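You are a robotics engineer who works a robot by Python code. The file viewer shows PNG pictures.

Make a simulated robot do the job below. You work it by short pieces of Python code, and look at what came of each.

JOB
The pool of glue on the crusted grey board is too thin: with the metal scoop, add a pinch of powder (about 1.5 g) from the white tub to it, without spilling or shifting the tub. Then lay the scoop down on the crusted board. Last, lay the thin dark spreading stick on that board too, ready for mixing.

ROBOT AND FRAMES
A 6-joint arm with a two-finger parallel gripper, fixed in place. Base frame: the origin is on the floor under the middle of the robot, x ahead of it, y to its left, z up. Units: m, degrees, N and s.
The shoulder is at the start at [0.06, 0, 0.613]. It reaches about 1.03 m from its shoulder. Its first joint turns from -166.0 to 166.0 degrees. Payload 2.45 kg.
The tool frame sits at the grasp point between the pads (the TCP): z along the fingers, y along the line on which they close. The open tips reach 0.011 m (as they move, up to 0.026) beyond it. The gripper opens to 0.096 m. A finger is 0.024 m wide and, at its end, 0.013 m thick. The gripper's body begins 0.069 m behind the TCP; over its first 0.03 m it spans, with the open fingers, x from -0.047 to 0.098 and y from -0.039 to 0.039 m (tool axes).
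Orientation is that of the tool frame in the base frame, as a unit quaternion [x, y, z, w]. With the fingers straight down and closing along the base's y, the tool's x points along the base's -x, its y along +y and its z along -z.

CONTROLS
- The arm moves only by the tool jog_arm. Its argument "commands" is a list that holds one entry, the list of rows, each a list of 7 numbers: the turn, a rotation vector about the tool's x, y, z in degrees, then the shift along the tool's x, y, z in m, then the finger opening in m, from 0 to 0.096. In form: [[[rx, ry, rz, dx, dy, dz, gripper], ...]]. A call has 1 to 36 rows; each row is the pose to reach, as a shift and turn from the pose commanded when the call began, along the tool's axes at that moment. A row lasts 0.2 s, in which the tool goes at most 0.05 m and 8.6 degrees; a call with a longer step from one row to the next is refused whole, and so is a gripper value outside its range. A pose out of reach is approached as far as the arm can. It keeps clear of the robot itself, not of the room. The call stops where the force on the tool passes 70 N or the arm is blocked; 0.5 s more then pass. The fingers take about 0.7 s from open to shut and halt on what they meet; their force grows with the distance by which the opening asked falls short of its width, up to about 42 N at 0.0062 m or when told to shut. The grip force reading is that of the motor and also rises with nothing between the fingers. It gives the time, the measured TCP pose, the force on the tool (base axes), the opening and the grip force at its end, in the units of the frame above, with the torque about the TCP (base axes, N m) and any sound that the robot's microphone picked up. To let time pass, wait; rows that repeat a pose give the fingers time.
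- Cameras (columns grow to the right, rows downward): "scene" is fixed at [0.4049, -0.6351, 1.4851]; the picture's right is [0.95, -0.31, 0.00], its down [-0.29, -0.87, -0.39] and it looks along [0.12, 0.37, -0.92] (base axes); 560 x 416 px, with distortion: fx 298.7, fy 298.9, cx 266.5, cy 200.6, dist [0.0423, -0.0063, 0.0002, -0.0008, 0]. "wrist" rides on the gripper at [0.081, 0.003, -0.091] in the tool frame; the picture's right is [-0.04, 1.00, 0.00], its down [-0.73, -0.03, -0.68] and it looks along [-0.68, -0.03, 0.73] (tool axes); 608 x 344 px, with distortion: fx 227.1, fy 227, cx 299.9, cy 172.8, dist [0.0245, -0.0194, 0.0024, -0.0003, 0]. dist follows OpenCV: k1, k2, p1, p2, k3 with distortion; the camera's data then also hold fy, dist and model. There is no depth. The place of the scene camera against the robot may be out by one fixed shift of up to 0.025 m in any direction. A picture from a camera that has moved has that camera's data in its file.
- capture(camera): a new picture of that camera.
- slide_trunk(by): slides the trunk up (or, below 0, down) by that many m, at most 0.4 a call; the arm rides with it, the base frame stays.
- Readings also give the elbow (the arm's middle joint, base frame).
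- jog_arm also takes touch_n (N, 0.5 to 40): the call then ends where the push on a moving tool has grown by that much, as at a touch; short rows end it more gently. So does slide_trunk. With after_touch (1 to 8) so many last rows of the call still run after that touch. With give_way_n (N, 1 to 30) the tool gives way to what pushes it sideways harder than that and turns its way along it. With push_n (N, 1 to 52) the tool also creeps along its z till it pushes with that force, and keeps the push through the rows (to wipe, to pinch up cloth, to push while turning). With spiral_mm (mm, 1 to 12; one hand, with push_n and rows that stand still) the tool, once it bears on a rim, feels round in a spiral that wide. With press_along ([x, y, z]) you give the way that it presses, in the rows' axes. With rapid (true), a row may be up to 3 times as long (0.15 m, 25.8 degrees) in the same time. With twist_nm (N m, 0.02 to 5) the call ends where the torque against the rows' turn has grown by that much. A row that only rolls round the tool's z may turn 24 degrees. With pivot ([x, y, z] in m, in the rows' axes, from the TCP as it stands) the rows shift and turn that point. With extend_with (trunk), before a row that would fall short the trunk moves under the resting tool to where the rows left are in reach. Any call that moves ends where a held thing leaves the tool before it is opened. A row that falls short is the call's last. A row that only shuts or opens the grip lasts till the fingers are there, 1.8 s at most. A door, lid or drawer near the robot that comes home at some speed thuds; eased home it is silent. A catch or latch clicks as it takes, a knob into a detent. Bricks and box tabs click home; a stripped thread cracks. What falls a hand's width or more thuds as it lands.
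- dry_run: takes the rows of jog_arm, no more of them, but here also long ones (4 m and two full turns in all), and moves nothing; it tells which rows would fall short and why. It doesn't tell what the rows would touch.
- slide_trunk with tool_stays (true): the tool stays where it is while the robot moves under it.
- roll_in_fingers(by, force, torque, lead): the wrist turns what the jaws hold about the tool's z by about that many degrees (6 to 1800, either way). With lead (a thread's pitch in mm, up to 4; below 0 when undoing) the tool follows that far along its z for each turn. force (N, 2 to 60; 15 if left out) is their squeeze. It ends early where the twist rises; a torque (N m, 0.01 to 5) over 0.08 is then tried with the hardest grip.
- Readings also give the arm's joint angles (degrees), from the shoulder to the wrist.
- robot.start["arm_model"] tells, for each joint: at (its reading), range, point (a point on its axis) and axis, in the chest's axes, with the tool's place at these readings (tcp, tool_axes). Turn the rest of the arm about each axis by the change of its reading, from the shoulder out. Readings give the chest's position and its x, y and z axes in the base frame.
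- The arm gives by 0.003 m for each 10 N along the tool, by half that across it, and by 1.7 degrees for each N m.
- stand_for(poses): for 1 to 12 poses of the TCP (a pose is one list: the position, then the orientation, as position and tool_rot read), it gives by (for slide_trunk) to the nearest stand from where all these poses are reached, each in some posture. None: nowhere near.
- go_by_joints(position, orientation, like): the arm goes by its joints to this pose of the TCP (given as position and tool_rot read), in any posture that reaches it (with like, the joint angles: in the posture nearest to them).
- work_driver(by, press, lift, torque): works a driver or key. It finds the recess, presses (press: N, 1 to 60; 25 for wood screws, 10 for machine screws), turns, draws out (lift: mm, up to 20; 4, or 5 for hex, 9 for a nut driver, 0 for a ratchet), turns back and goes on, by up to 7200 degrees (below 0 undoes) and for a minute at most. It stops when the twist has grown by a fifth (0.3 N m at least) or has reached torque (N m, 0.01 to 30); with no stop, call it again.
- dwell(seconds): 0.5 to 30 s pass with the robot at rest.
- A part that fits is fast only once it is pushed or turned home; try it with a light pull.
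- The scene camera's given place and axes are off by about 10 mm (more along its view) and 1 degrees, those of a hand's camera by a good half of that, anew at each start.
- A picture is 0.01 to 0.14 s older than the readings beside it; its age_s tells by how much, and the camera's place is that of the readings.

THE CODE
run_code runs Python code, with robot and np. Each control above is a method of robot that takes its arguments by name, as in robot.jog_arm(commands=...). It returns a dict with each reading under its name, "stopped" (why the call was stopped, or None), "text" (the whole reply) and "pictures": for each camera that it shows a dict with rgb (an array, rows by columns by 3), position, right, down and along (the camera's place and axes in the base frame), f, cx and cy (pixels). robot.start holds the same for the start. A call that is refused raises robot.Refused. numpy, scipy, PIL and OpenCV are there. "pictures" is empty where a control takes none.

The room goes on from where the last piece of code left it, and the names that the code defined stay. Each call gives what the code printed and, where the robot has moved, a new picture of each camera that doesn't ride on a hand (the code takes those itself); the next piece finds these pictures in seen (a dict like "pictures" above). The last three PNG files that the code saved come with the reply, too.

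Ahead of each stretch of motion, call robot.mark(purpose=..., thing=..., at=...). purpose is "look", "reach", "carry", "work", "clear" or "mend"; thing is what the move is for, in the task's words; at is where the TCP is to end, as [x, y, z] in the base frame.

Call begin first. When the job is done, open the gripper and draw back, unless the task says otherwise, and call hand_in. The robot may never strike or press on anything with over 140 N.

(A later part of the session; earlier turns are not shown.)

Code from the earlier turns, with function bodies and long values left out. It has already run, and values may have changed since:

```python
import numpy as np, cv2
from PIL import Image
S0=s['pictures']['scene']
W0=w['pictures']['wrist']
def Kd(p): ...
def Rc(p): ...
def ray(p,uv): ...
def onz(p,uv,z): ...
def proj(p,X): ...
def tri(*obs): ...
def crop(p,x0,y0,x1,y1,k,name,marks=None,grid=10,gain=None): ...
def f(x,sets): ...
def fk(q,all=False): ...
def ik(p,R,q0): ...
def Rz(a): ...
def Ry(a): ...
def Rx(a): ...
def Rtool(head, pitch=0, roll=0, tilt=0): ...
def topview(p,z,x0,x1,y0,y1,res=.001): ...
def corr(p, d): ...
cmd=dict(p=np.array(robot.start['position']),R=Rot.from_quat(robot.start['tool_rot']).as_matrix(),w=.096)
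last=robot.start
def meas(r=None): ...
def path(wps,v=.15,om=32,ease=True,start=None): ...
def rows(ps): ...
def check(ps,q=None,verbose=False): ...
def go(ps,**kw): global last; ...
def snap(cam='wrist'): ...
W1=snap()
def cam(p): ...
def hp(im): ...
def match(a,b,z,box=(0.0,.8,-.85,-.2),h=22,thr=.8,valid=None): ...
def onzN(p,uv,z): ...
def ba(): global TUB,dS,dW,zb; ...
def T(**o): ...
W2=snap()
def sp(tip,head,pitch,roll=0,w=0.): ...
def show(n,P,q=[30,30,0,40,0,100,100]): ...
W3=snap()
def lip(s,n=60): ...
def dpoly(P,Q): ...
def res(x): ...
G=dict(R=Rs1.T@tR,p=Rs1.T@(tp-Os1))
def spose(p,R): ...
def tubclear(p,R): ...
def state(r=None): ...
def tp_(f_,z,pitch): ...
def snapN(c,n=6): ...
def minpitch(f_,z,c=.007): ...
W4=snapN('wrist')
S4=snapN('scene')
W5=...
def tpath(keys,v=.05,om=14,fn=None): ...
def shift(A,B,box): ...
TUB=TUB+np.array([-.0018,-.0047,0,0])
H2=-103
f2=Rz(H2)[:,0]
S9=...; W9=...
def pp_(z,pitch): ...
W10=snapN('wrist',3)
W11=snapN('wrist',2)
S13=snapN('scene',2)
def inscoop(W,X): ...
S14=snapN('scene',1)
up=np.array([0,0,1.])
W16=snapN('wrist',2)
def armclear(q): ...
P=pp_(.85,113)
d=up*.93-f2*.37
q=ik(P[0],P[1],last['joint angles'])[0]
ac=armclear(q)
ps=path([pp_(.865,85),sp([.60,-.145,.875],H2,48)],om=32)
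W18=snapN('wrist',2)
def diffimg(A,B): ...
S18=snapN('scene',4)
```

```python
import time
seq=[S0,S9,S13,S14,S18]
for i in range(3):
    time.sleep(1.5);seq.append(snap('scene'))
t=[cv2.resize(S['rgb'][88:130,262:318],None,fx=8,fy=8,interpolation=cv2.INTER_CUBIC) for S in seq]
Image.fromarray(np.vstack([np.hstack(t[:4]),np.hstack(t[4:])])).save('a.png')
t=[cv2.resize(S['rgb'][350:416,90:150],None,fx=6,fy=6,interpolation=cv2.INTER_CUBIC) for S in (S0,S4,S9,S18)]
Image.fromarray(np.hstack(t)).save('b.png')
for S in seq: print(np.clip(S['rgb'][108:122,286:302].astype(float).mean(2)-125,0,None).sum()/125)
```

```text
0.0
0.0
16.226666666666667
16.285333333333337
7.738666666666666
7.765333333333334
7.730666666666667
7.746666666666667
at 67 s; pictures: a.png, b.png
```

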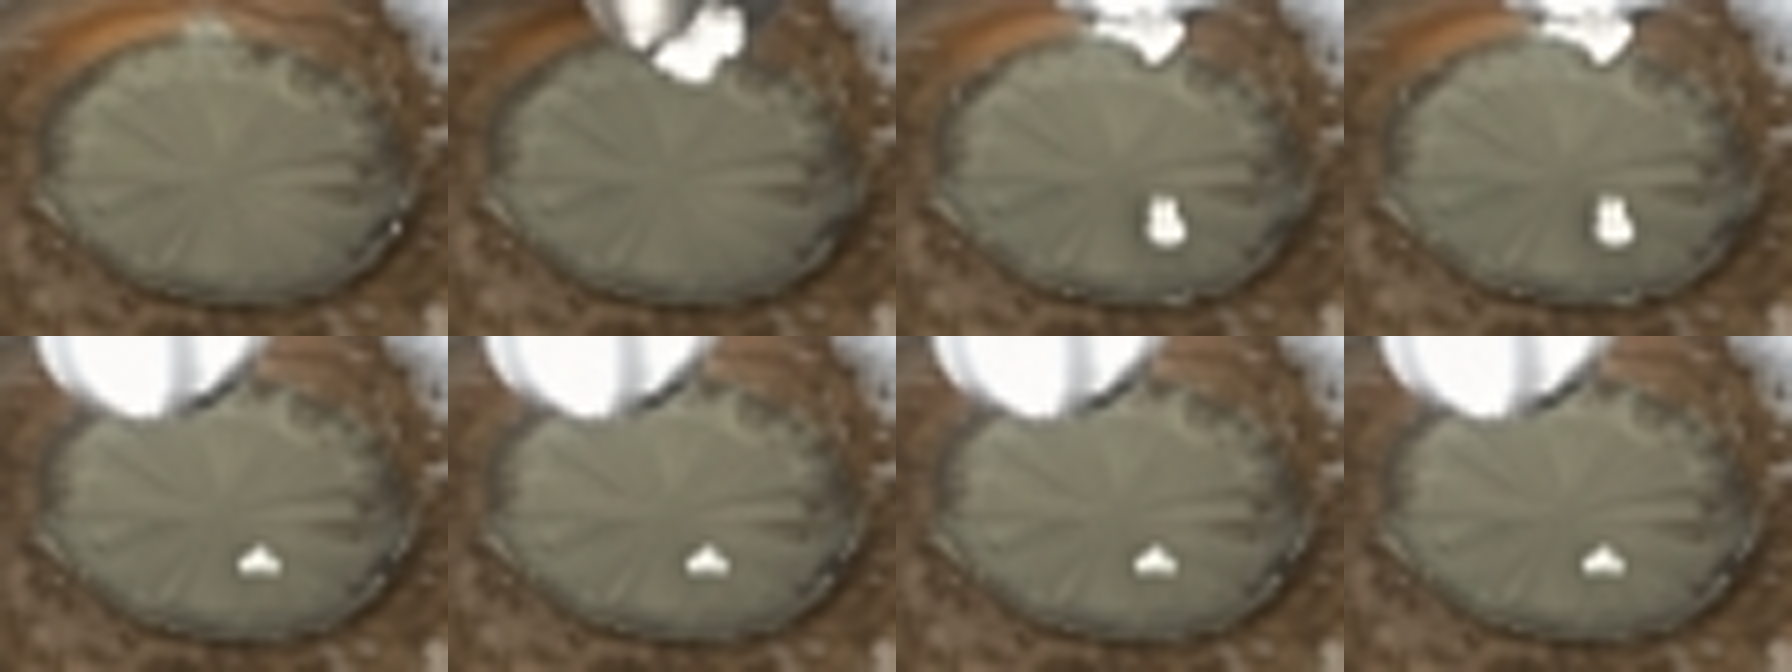

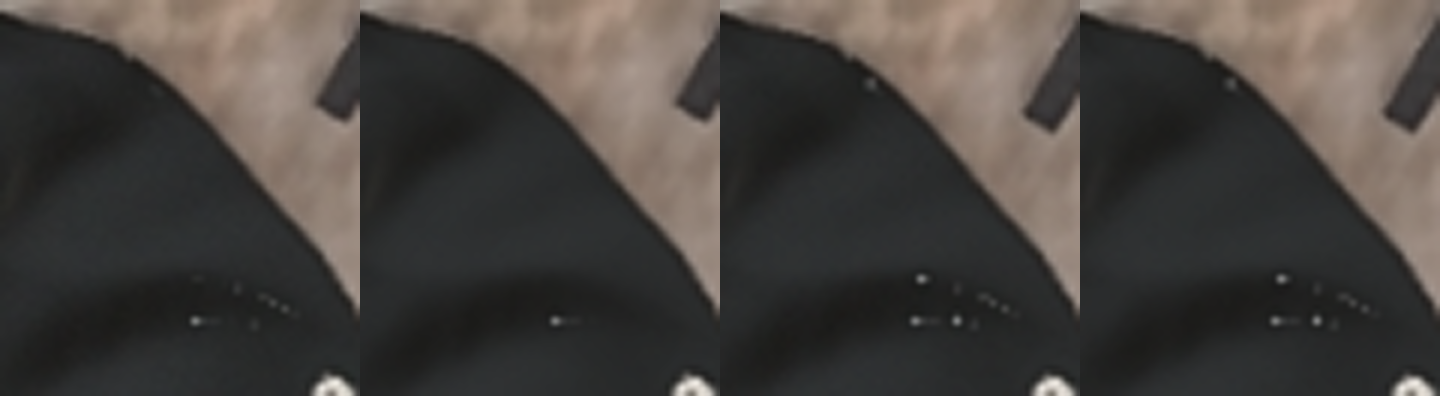

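```python
gm=np.full((344,608,3),255,np.uint8)
cv2.fillPoly(gm,[np.array([(130,344),(160,288),(185,270),(208,268),(226,195),(222,165),(245,155),(253,112),(272,110),(280,92),(310,92),(322,110),(342,112),(352,155),(371,165),(368,190),(387,268),(412,280),(470,330),(470,344)])],(0,0,0))
def mk(v):
    q=dict(v)
    if v['f']>290:
        m=np.full((416,560,3),255,np.uint8);cv2.circle(m,(215,183),38,(0,0,0),-1);q['rgb']=m
    else:q['rgb']=gm
    return q
VS=[cam(v) for v in (S0,W4,W5,W9,W10,W18,W11,W16)];box=(.36,.90,-.34,.07,.0015)
zs=np.arange(.79,.835,.001);sc=[]
for z in zs:
    I=[];Mk=[]
    for v in VS:
        g=np.log(topview(v,z,*box).astype('f4').mean(2)+10);m=cv2.erode((topview(mk(v),z,*box)[...,0]>250).astype(np.uint8),np.ones((13,13))).astype('f4')
        I.append((cv2.GaussianBlur(g,(0,0),1.2)-cv2.GaussianBlur(g,(0,0),3.5))*m);Mk.append(m)
    s=0;n=0;B=lambda a:cv2.GaussianBlur(a,(0,0),5)
    for i in range(len(VS)):
        for j in range(i):
            m=Mk[i]*Mk[j];s=s+B(m)*B(I[i]*I[j])/np.sqrt(B(I[i]**2*m)*B(I[j]**2*m)+1e-10);n=n+B(m)
    sc.append(s/(n+1e-3))
sc=np.array(sc);HM=zs[sc.argmax(0)];CF=sc.max(0)
im=cv2.applyColorMap(np.clip((HM-.79)/.04*255,0,255).astype(np.uint8),cv2.COLORMAP_JET)[...,::-1].copy();im[CF<.45]=0
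Image.fromarray(cv2.resize(np.hstack([im,topview(VS[0],.805,*box)]),None,fx=2.5,fy=2.5,interpolation=cv2.INTER_NEAREST)).save('a.png')
B0=np.array([.392,-.191]);bu=np.array([.8054,-.3065])-B0;print(np.linalg.norm(bu));bu/=np.linalg.norm(bu);bv=np.array([-bu[1],bu[0]]);print(np.degrees(np.arctan2(bu[1],bu[0])),(np.array([.4572,.0366])-B0)@np.c_[bu,bv])
for v in np.arange(.23,-.02,-.02):
    row=[]
    for u in np.arange(.01,.43,.02):
        X=B0+bu*u+bv*v;i,j=int((.07-X[1])/.0015),int((X[0]-.36)/.0015);row.append('%3d'%round((HM[i,j]-.8)*1000) if CF[i,j]>.45 else '  .')
    print('%.2f'%v,' '.join(row))
```

```text
0.42923165074351166
-15.609854177182251 [0.0016 0.2367]
0.23   .   .   .   .   .   3   3   2   2   .   .   .   .   .   0   .   .   .   .   .   5
0.21   .   6   5   6   .   .   2  18   .   .   .   .   .   .   1   2   3   2   6   6   7
0.19   .   5   5   5   .   3   0   .   .   .   .   .   .   .   .   1   1   2   6   6   5
0.17   .   4   4   5   4   4   4   8   4  -1   .   .   .   .   .   .   1   3   5   4   5
0.15   4   3   5   4   2   2   8   8   4   3   2   1   .   .   . -10   0   .   5   .   5
0.13   9   3   3   3   2   2   8   9   4   1   2   1   .  15  11   9   .   4   6   5   4
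0.11   7   3   3   3   2   2   8   9   4   1   0   .   .   .  11  10   .   3   4   4   4
0.09   3   3   3   3   2  -1   7  10   8   2   .   .   .   6   9   9   3   1   4   3   3
0.07   3   3   3   3   0  -1   1   9   9   8  23   5   8   8  10   7   4   2   3   3   3
0.05   1   3   2   2  -2  -2  -1   3   8  10   9   8  10  10   8   5   1   1   1   2   0
0.03   5   2   2   2  -2  -1  -1   0   4   9  10  11   8   7   2   0   0   1   1   1   0
0.01   4   .   .  -8   .   0  -1  -1  -1   0   0   0  -1  -1   0   0   0   0   0   0   0
-0.01   .   .   .   .   .   2  -2  -4  -6  -6  -4  -4  -4  -4  -1  -2   0  -2  -2  -3   0
at 67 s; pictures: a.png
```

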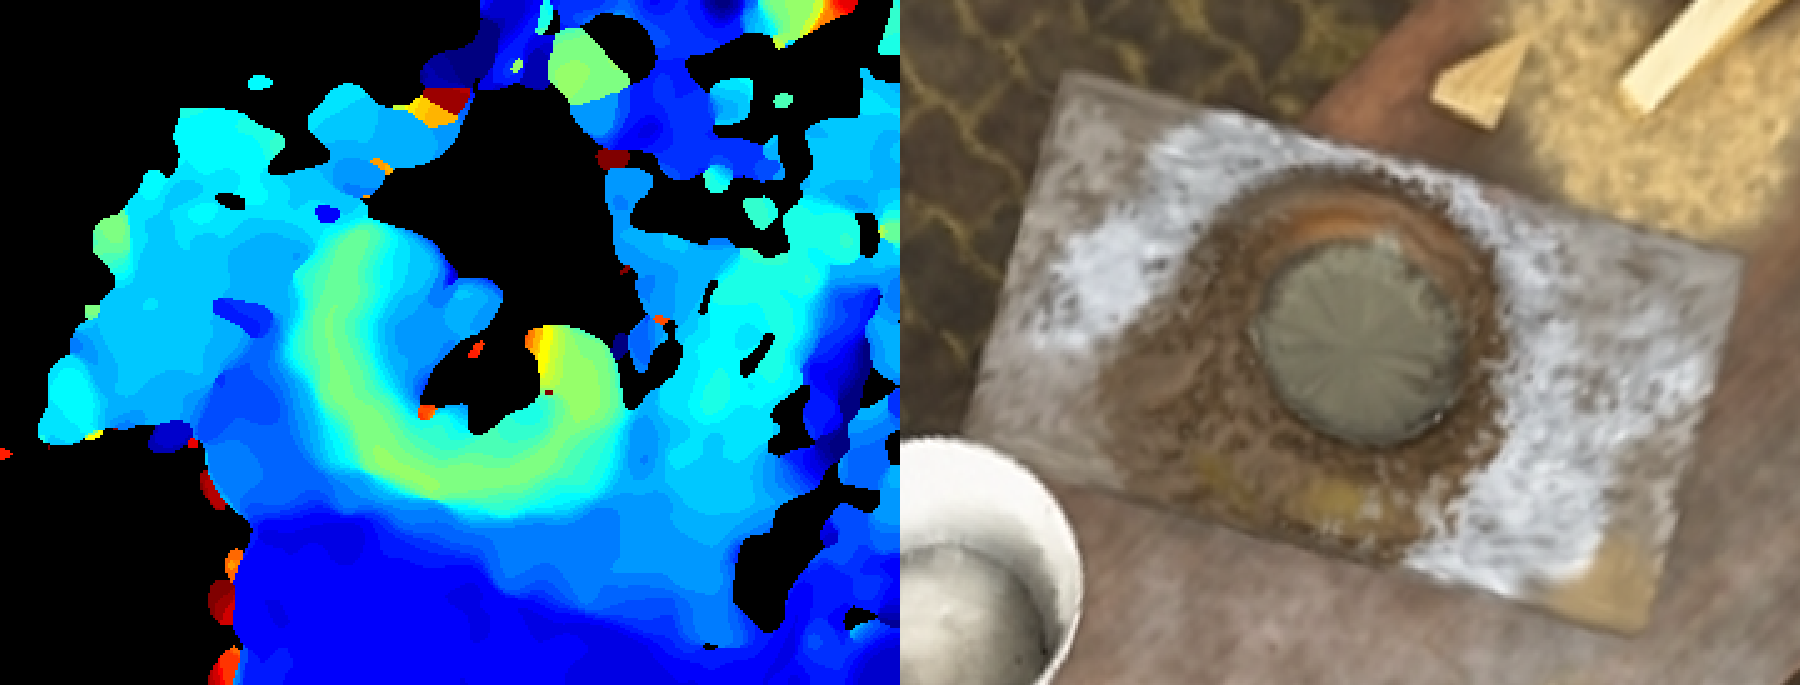

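```python
# update the scoop's place in the fingers (it turned a little)
gp=np.array([-.056,0,-.009]);dR=Ry(-1.6)@Rx(1.3);G0=dict(G);G=dict(R=dR.T@G0['R'],p=dR.T@(G0['p']-gp)+gp)
H3=-105.6;tipxy=B0+bu*.052+bv*.014
PL=sp(np.r_[tipxy,.8085],H3,-1.3,-10);print(PL[0],spose(*PL[:2])[0],(spose(*PL[:2])[0][:2]-B0)@np.c_[bu,bv])
wps=[sp([.50,-.178,.858],-105,15,-7),(PL[0]+up*.018,PL[1],0.)]
ps=path(wps,v=.14,om=28);check(ps);print(min(tubclear(p,R) for p,R,_ in ps))
robot.mark(purpose='carry',thing='metal scoop onto the crusted board',at=[float(a) for a in PL[0]])
go(ps)
W19=snapN('wrist',2);S19=snapN('scene',3)
crop(W19,0,0,608,344,3,'a.png',grid=20);crop(diffimg(S0,S19),190,0,400,200,6,'b.png',grid=20);crop(S19,190,0,400,200,6,'c.png')
```

```text
[ 0.4979 -0.0131  0.8332] [ 0.486  -0.0671  0.8351] [0.0572 0.1446]
12 rows; err 0.0000 margin 13.0 [ -2.   2.   0.  88.  -9.  91. 108.]
0.08565767874152093
time_s: 69.8
position: [0.4969, -0.0139, 0.8503]
tool_rot: [0.795, 0.601, -0.048, 0.058]
force: [-0.3, 0.0, -0.3]
moment: [0.08, -0.01, 0.01]
width: 0.0218
gripper_force: 41.9
joint angles: [-2.5, 2.0, 0.0, 87.7, -8.6, 91.0, 108.2]
elbow: [0.115, 0.0012, 1.0287]
joints allow a turn about the tool's z of: [60.0, -280.0]
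trunk travel left (down, up): [-0.148, 0.002]
chest position: [-0.0006, -0.0001, 0.6119]
chest axes: [[1.0, 0.0, -0.0001], [0.0, 1.0, -0.0001], [0.0001, 0.0001, 1.0]]
err [-0.001  -0.0008 -0.0009] [-0.0544  0.1066  0.2041]
at 70 s; pictures: scene, a.png, b.png, c.png
```

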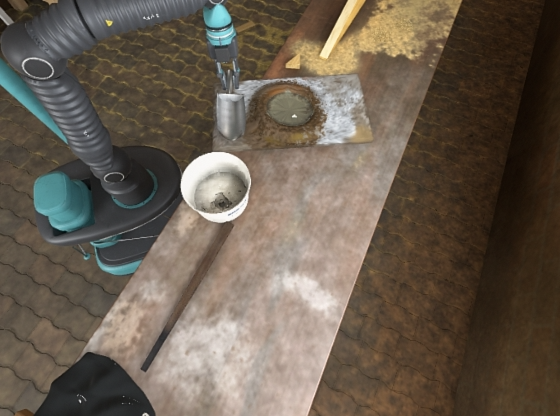

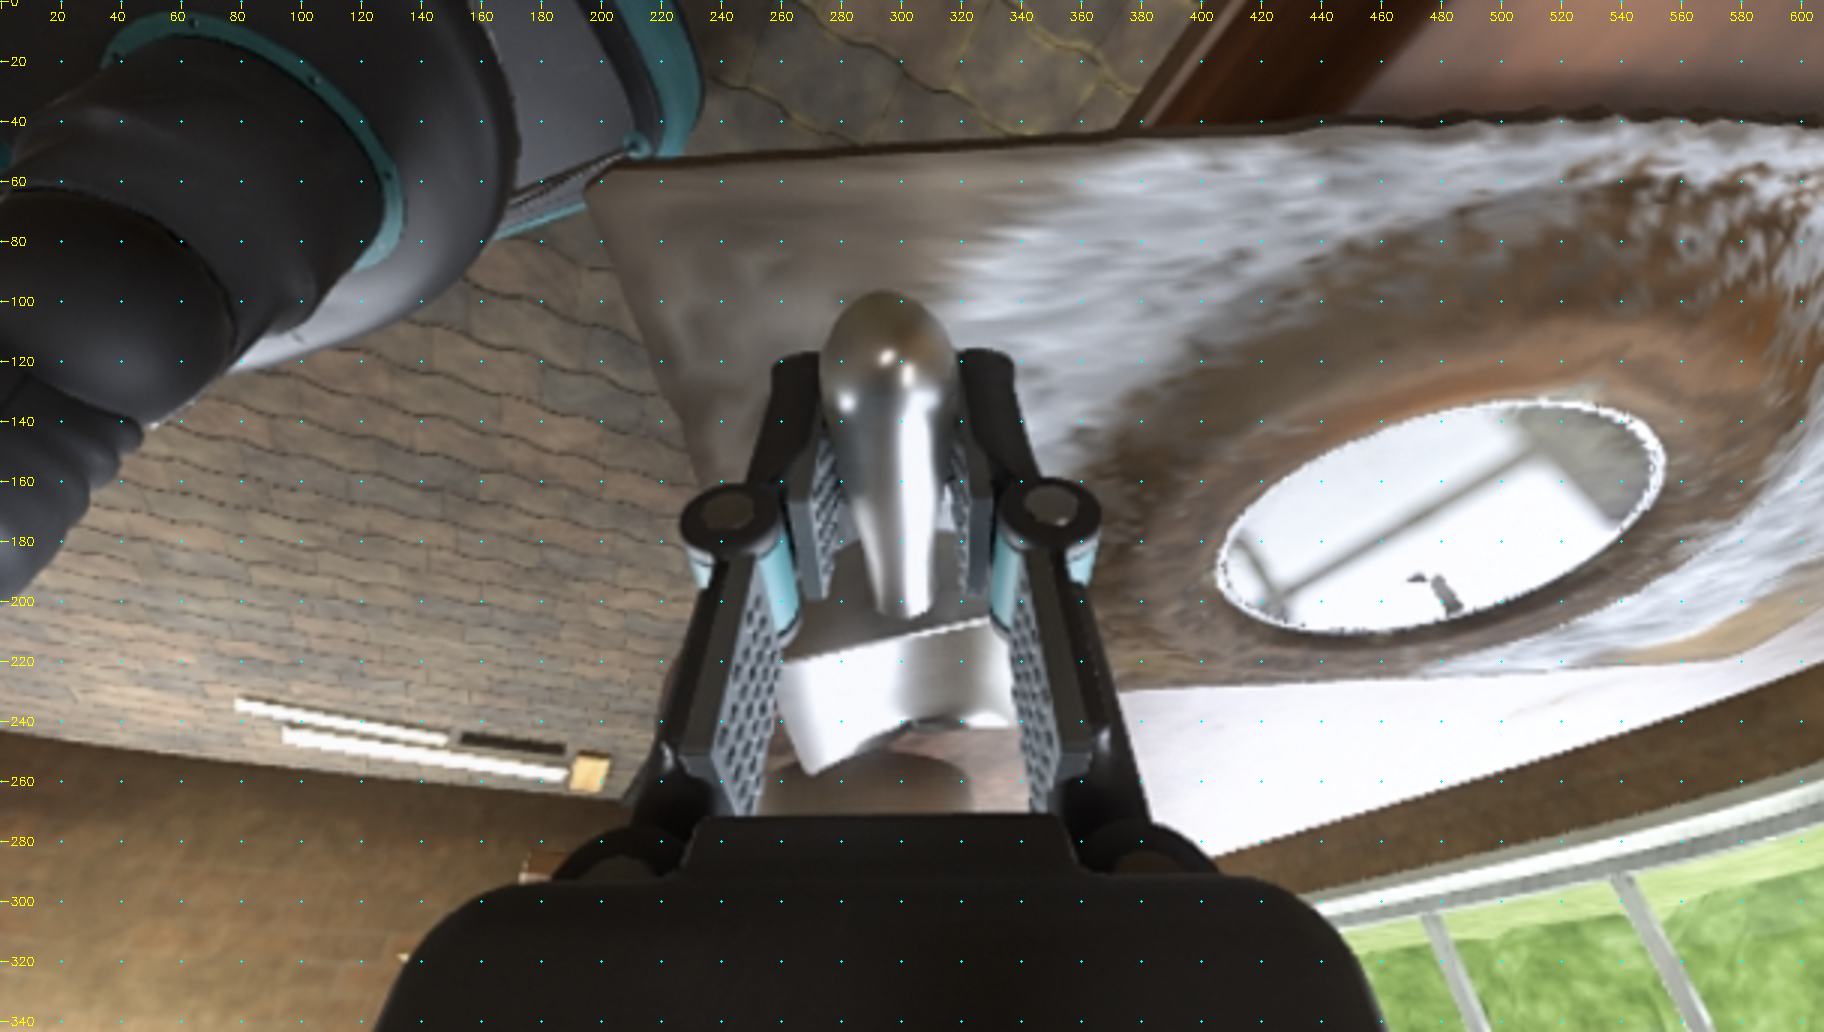

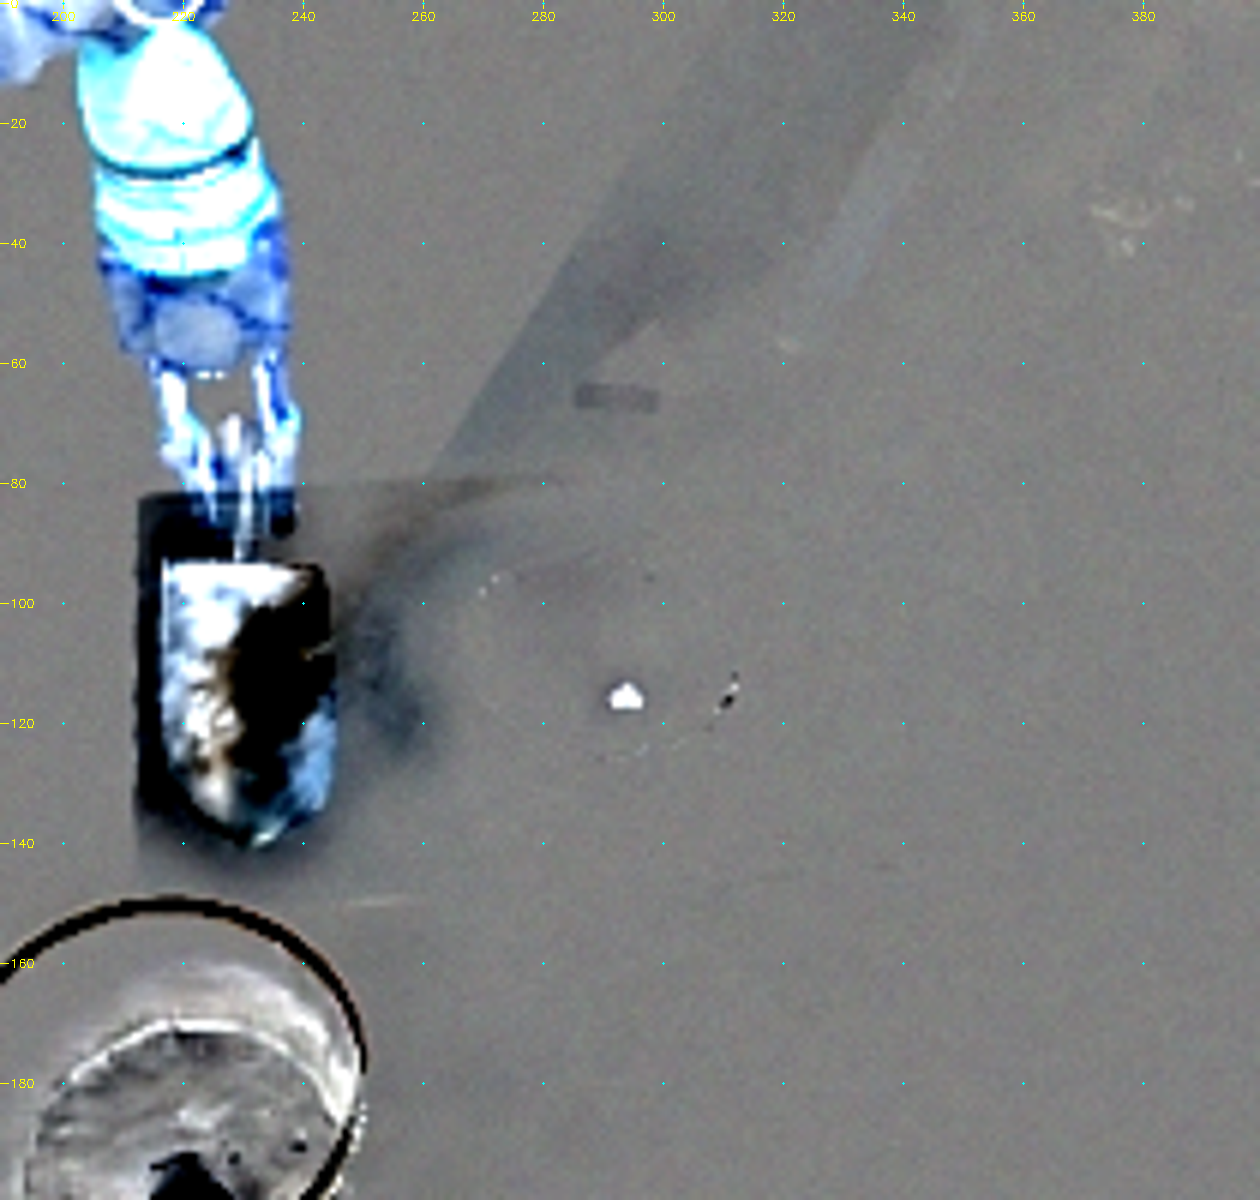

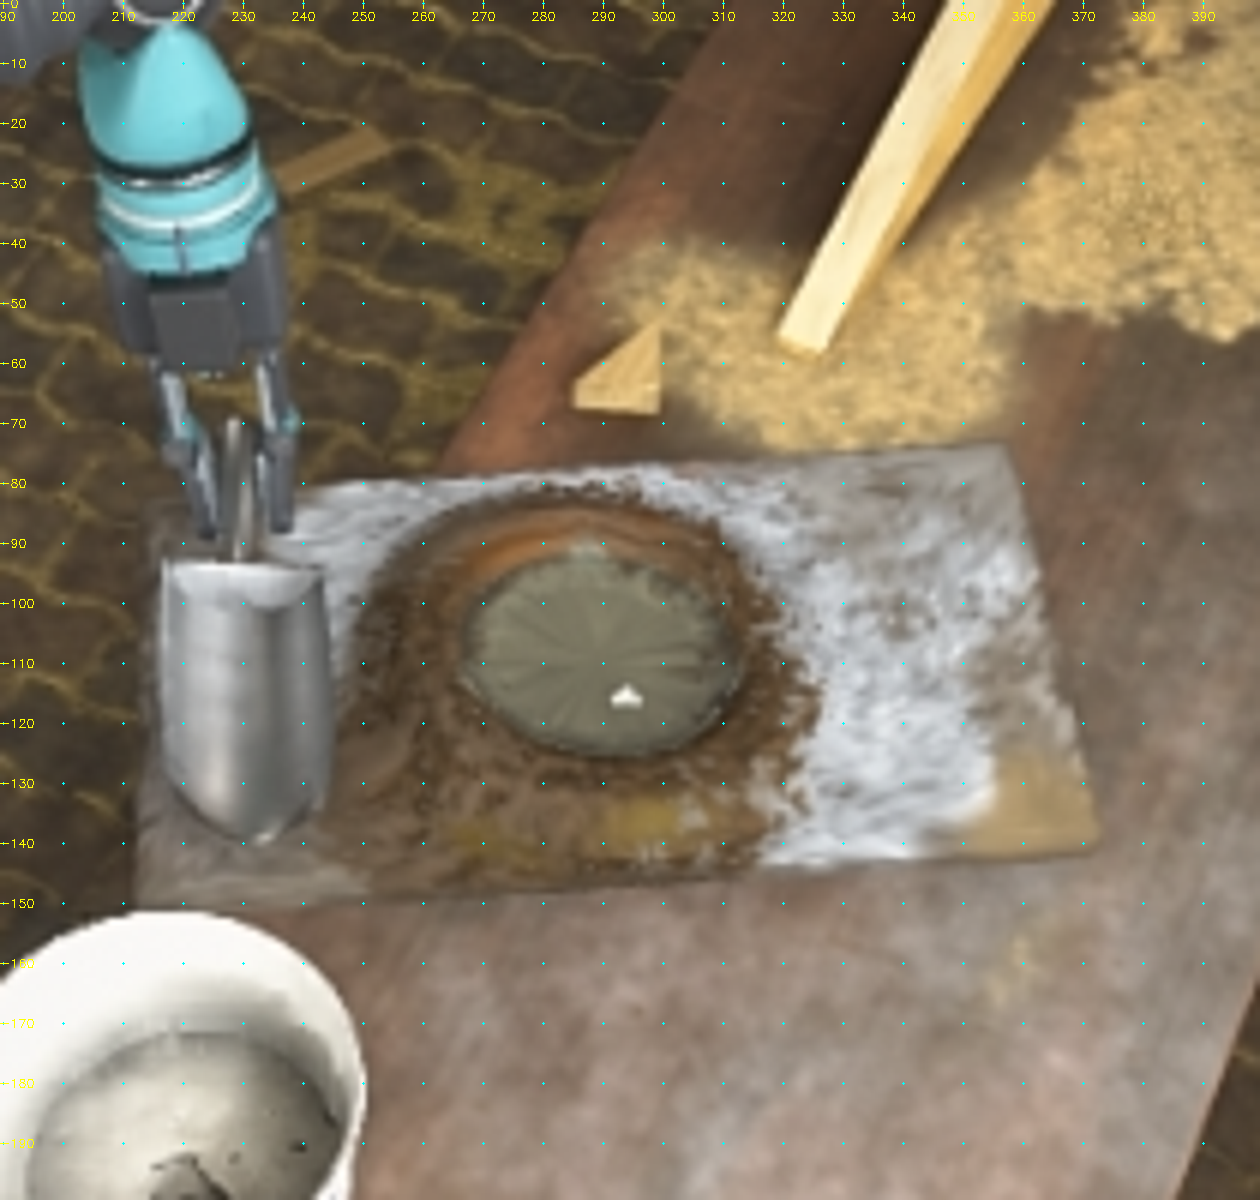

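```python
ps=path([(PL[0]-up*.0005,PL[1],0.)],v=.02);ps+=[ps[-1]]*2
go(ps,touch_n=2.5)
W20=snapN('wrist',2);S20=snapN('scene',1)
print(shift(W19,W20,(262,236,335,262)),shift(W19,W20,(280,198,320,218)))
crop(W20,0,0,608,344,2,'a.png',grid=20);crop(S20,190,50,400,200,6,'c.png')
```

```text
time_s: 71.9
position: [0.4976, -0.0136, 0.8355]
tool_rot: [0.795, 0.601, -0.049, 0.058]
force: [0.5, 0.7, -1.6]
moment: [0.08, 0.01, 0.02]
width: 0.0218
gripper_force: 41.7
joint angles: [-2.6, 1.9, 0.0, 90.0, -8.7, 88.9, 108.6]
elbow: [0.1143, 0.0034, 1.0268]
joints allow a turn about the tool's z of: [60.0, -280.0]
trunk travel left (down, up): [-0.148, 0.002]
chest position: [-0.0006, -0.0002, 0.6119]
chest axes: [[1.0, 0.0, -0.0001], [0.0, 1.0, -0.0001], [0.0001, 0.0001, 1.0]]
stopped in row 8: the force on the tool changed by as much as was asked; the commanded pose now lies on the row's line, as far along as the tool got
(array([-0.4863,  3.09  ], dtype=float32), 0.9603433012962341) (array([-0.6184,  1.7768], dtype=float32), 0.9663313627243042)
at 72 s; pictures: scene, a.png, c.png
```

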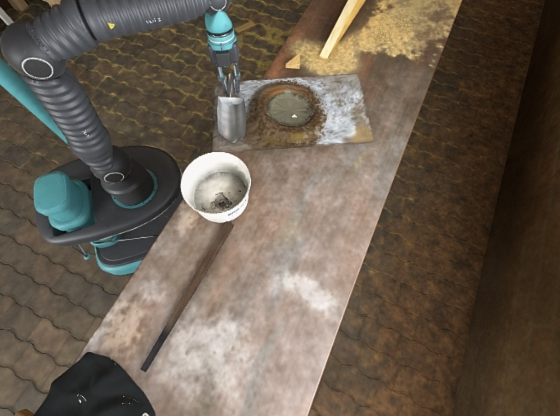

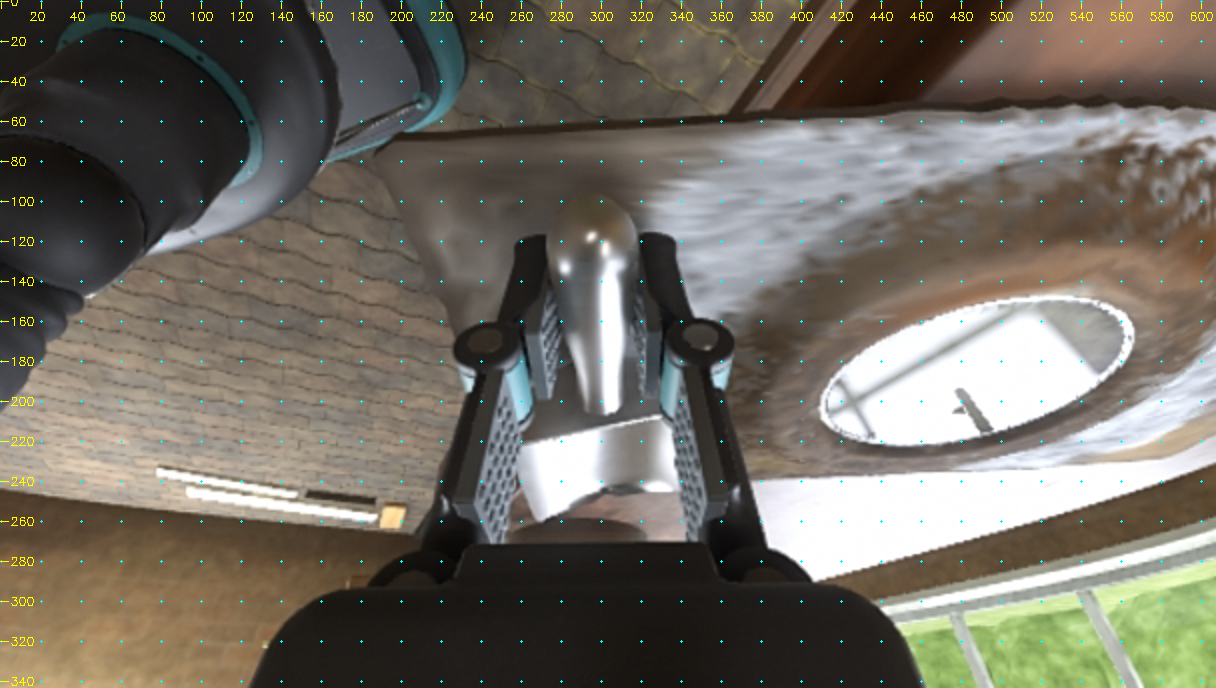

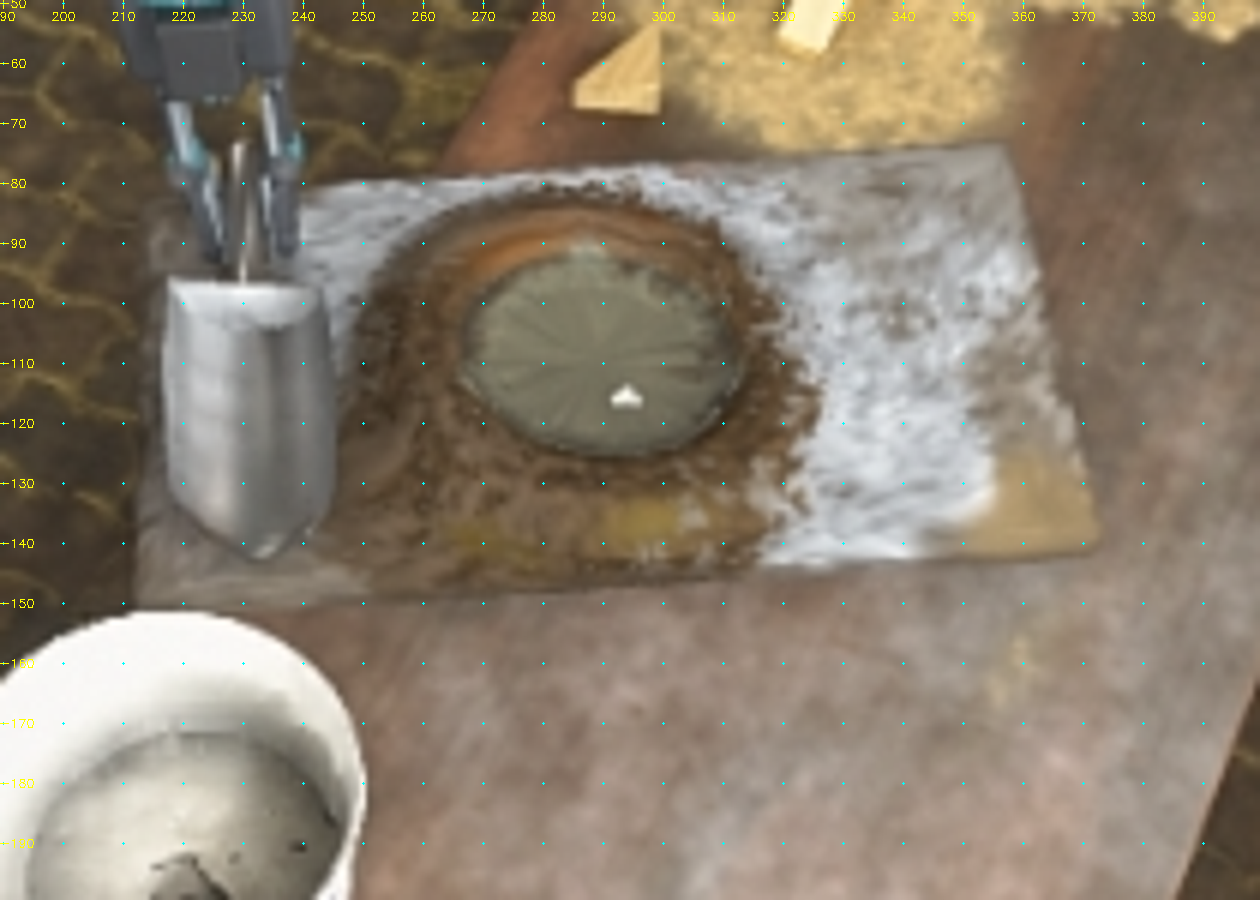

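```python
crop(W2,0,15,130,125,10,'a.png');crop(W0,30,35,90,75,16,'b.png',grid=5)
def strip(v,z,A,dr,L=.38,Wd=.06,res=.00025):
    box=(0.08,.45,-.70,-.34,.0004);t=topview(cam(v),z,*box);s=np.arange(-.02,L-.02,res);w=np.arange(Wd/2,-Wd/2,-res);Sg,Wg=np.meshgrid(s,w)
    X=A[0]+dr[0]*Sg-dr[1]*Wg;Y=A[1]+dr[1]*Sg+dr[0]*Wg
    a=cv2.remap(t,((X-box[0])/box[4]).astype('f4'),((box[3]-Y)/box[4]).astype('f4'),cv2.INTER_LINEAR)
    a[::40,::40]=(0,255,255);a[120,::8]=(255,0,0);return a
A=np.array([.1404,-.6351]);dr=Rz(44.8)[:2,0]
Image.fromarray(np.vstack([strip(v,.7997,A,dr) for v in (S0,S20,W0,W1,W2,W3)])).save('c.png')
```

```text
at 72 s; pictures: a.png, b.png, c.png
```

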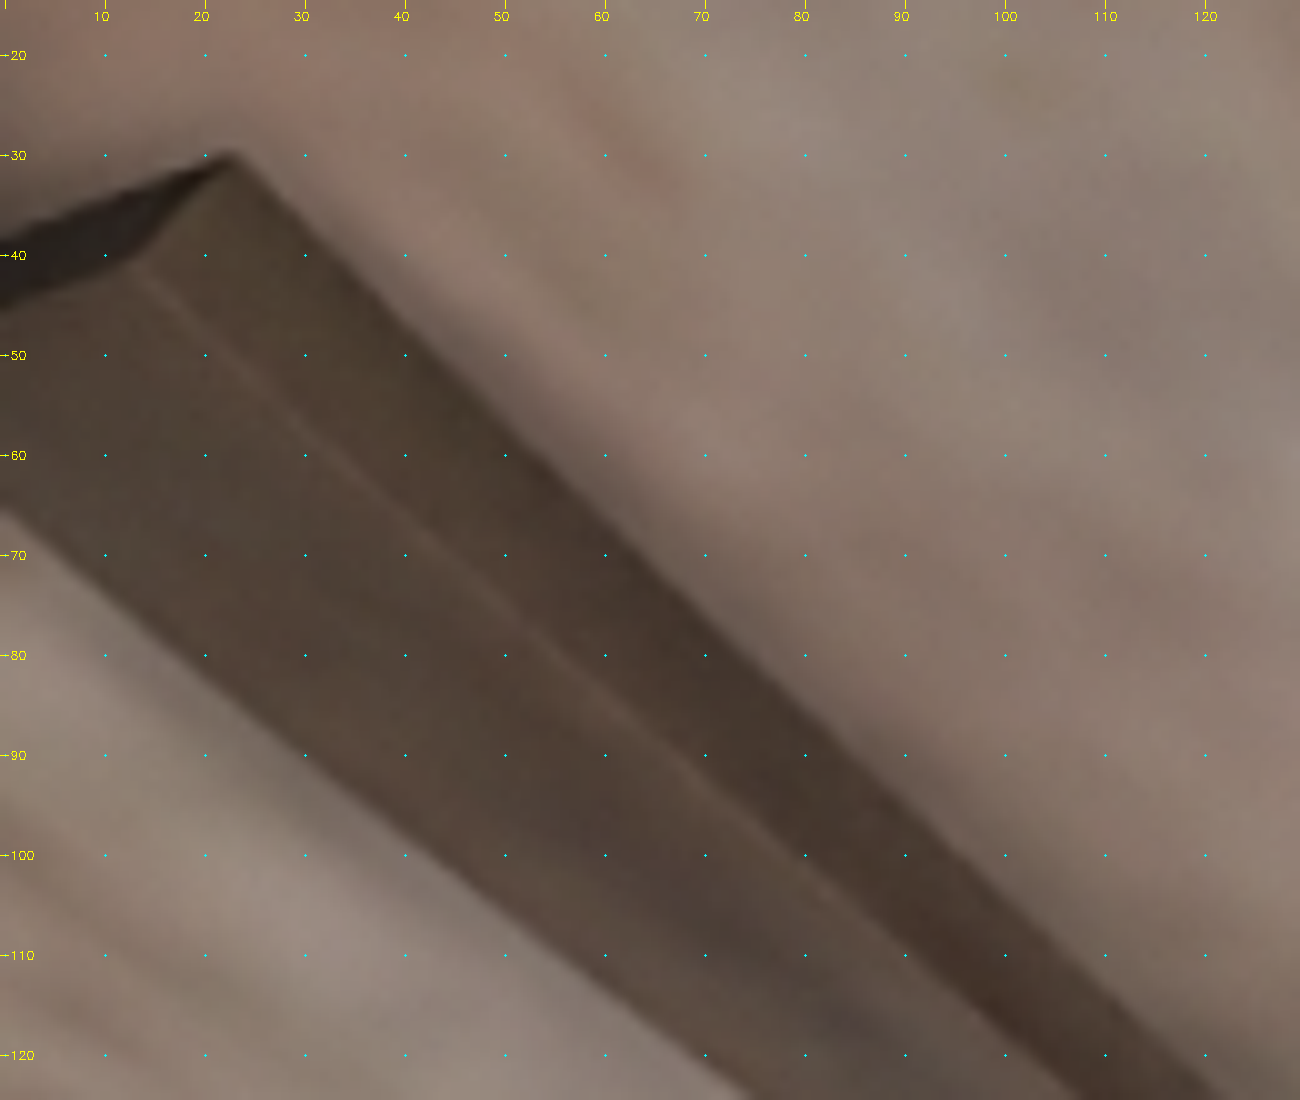

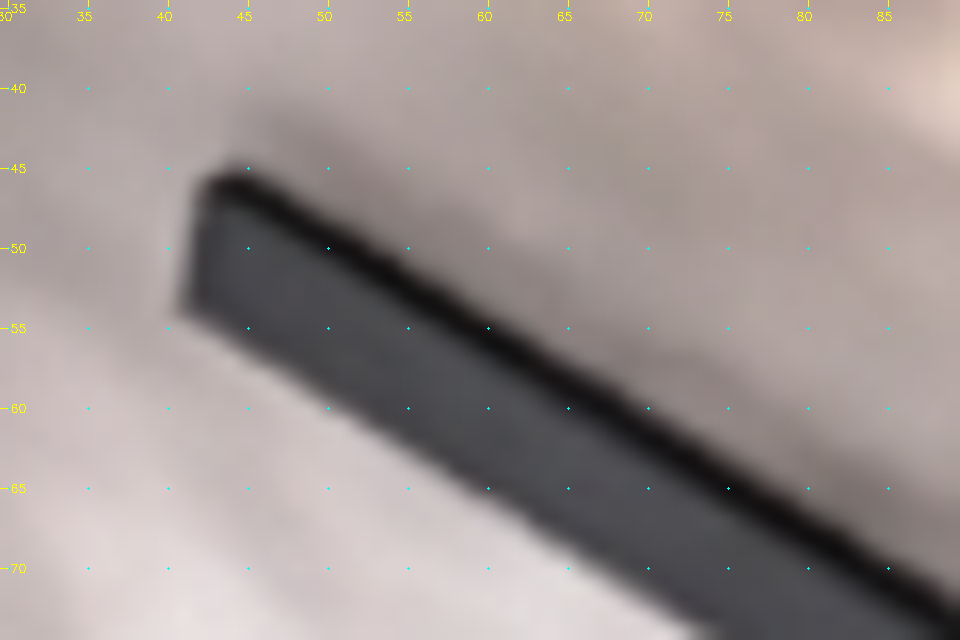

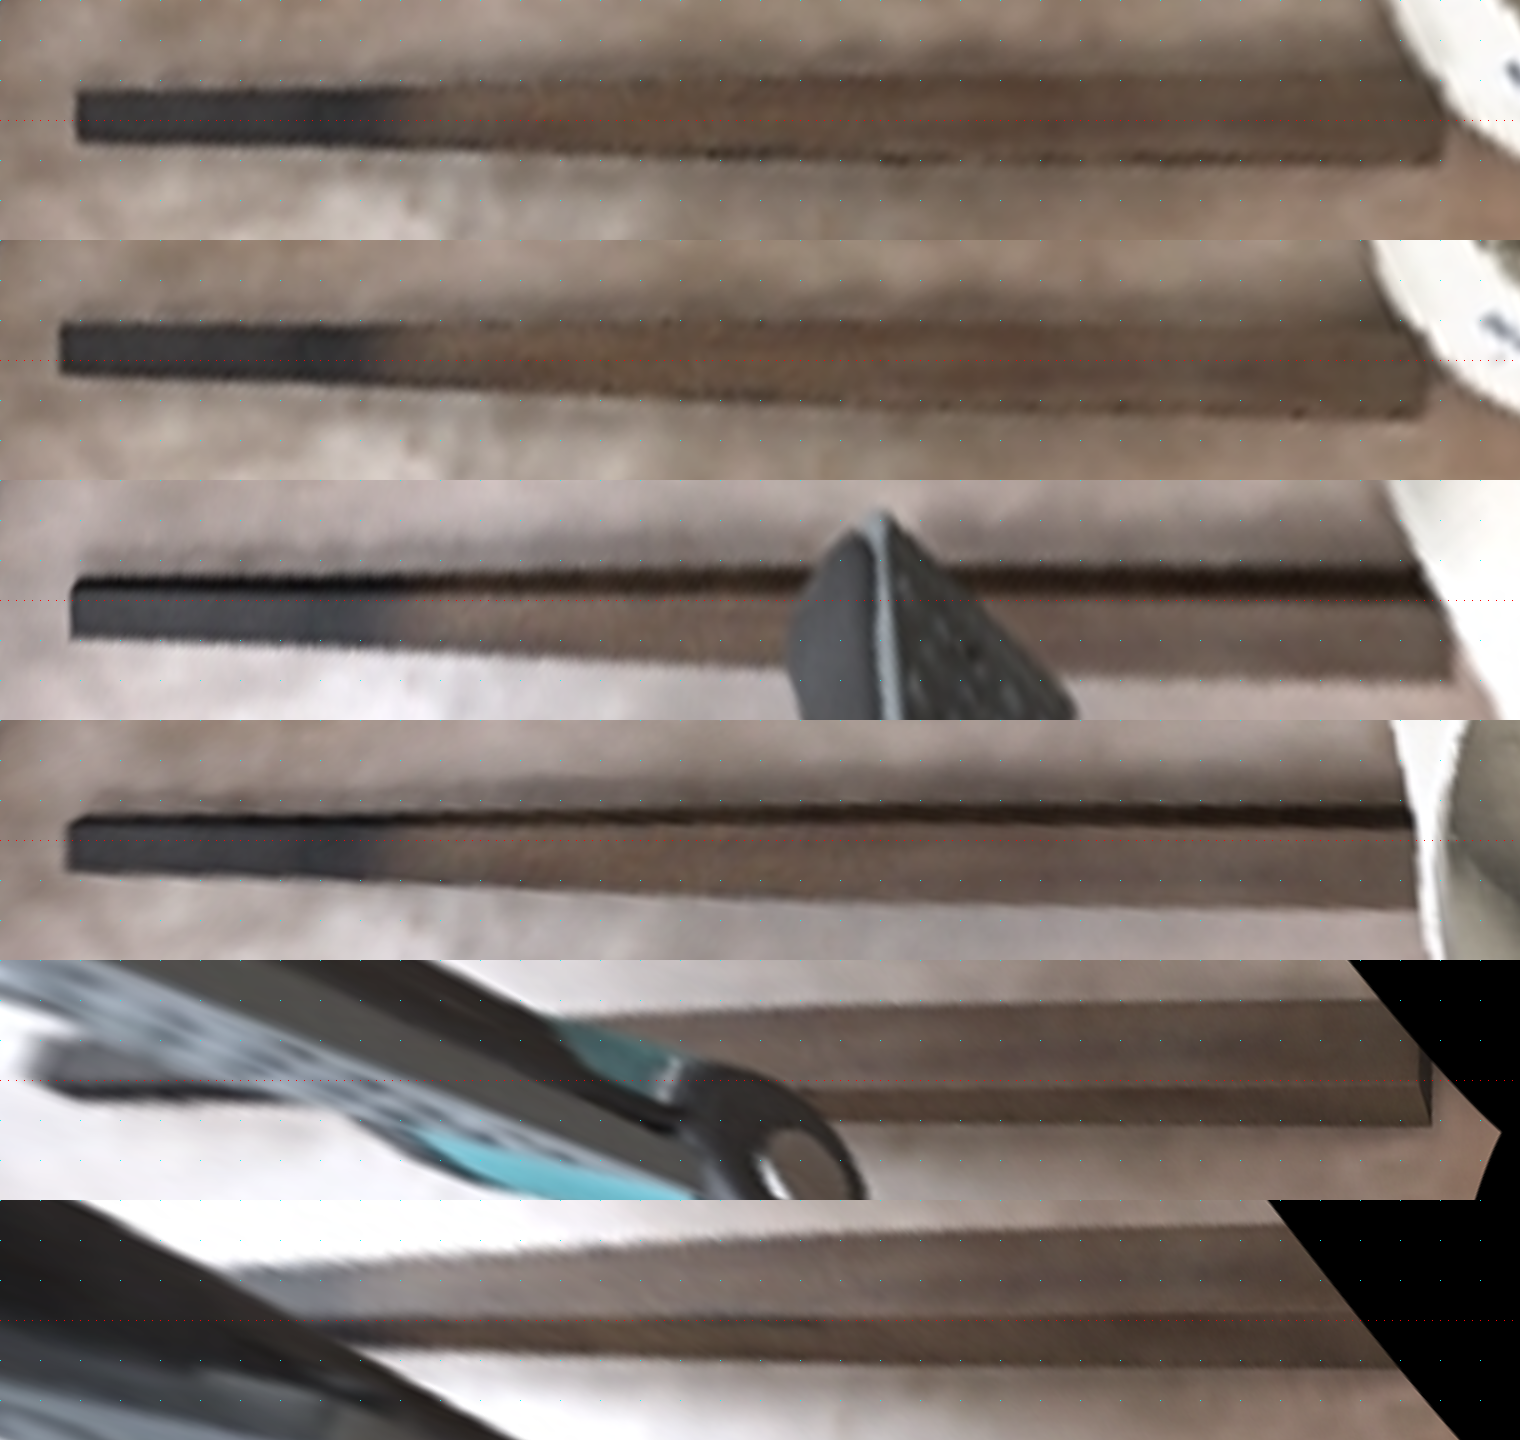

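```python
p_,R_=cmd['p'].copy(),cmd['R'].copy()
robot.mark(purpose='clear',thing='metal scoop',at=[float(a) for a in p_+up*.055])
ps=[(p_,R_,.055)]+path([(p_+up*.055,R_,.055)],v=.1,start=(p_,R_,.055));check(ps)
go(ps)
W21=snapN('wrist',1);S21=snapN('scene',1)
crop(W21,0,0,608,344,2,'a.png',grid=20);crop(S21,190,50,400,200,6,'c.png')
```

```text
7 rows; err 0.0000 margin 17.8 [ -2.   3.   0.  80.  -9.  97. 107.]
time_s: 74.2
position: [0.498, -0.0158, 0.8917]
tool_rot: [0.795, 0.601, -0.049, 0.058]
force: [0.4, -0.2, 1.0]
moment: [0.02, -0.03, 0.0]
width: 0.0544
gripper_force: 0.1
joint angles: [-2.5, 3.2, 0.0, 80.3, -8.8, 97.2, 107.3]
elbow: [0.1232, 0.0009, 1.0255]
joints allow a turn about the tool's z of: [60.0, -280.0]
trunk travel left (down, up): [-0.148, 0.002]
chest position: [-0.0006, -0.0002, 0.6119]
chest axes: [[1.0, 0.0, -0.0001], [0.0, 1.0, -0.0001], [0.0001, 0.0001, 1.0]]
err [ 0.0004 -0.0022  0.0012] [0. 0. 0.]
at 74 s; pictures: scene, a.png, c.png
```

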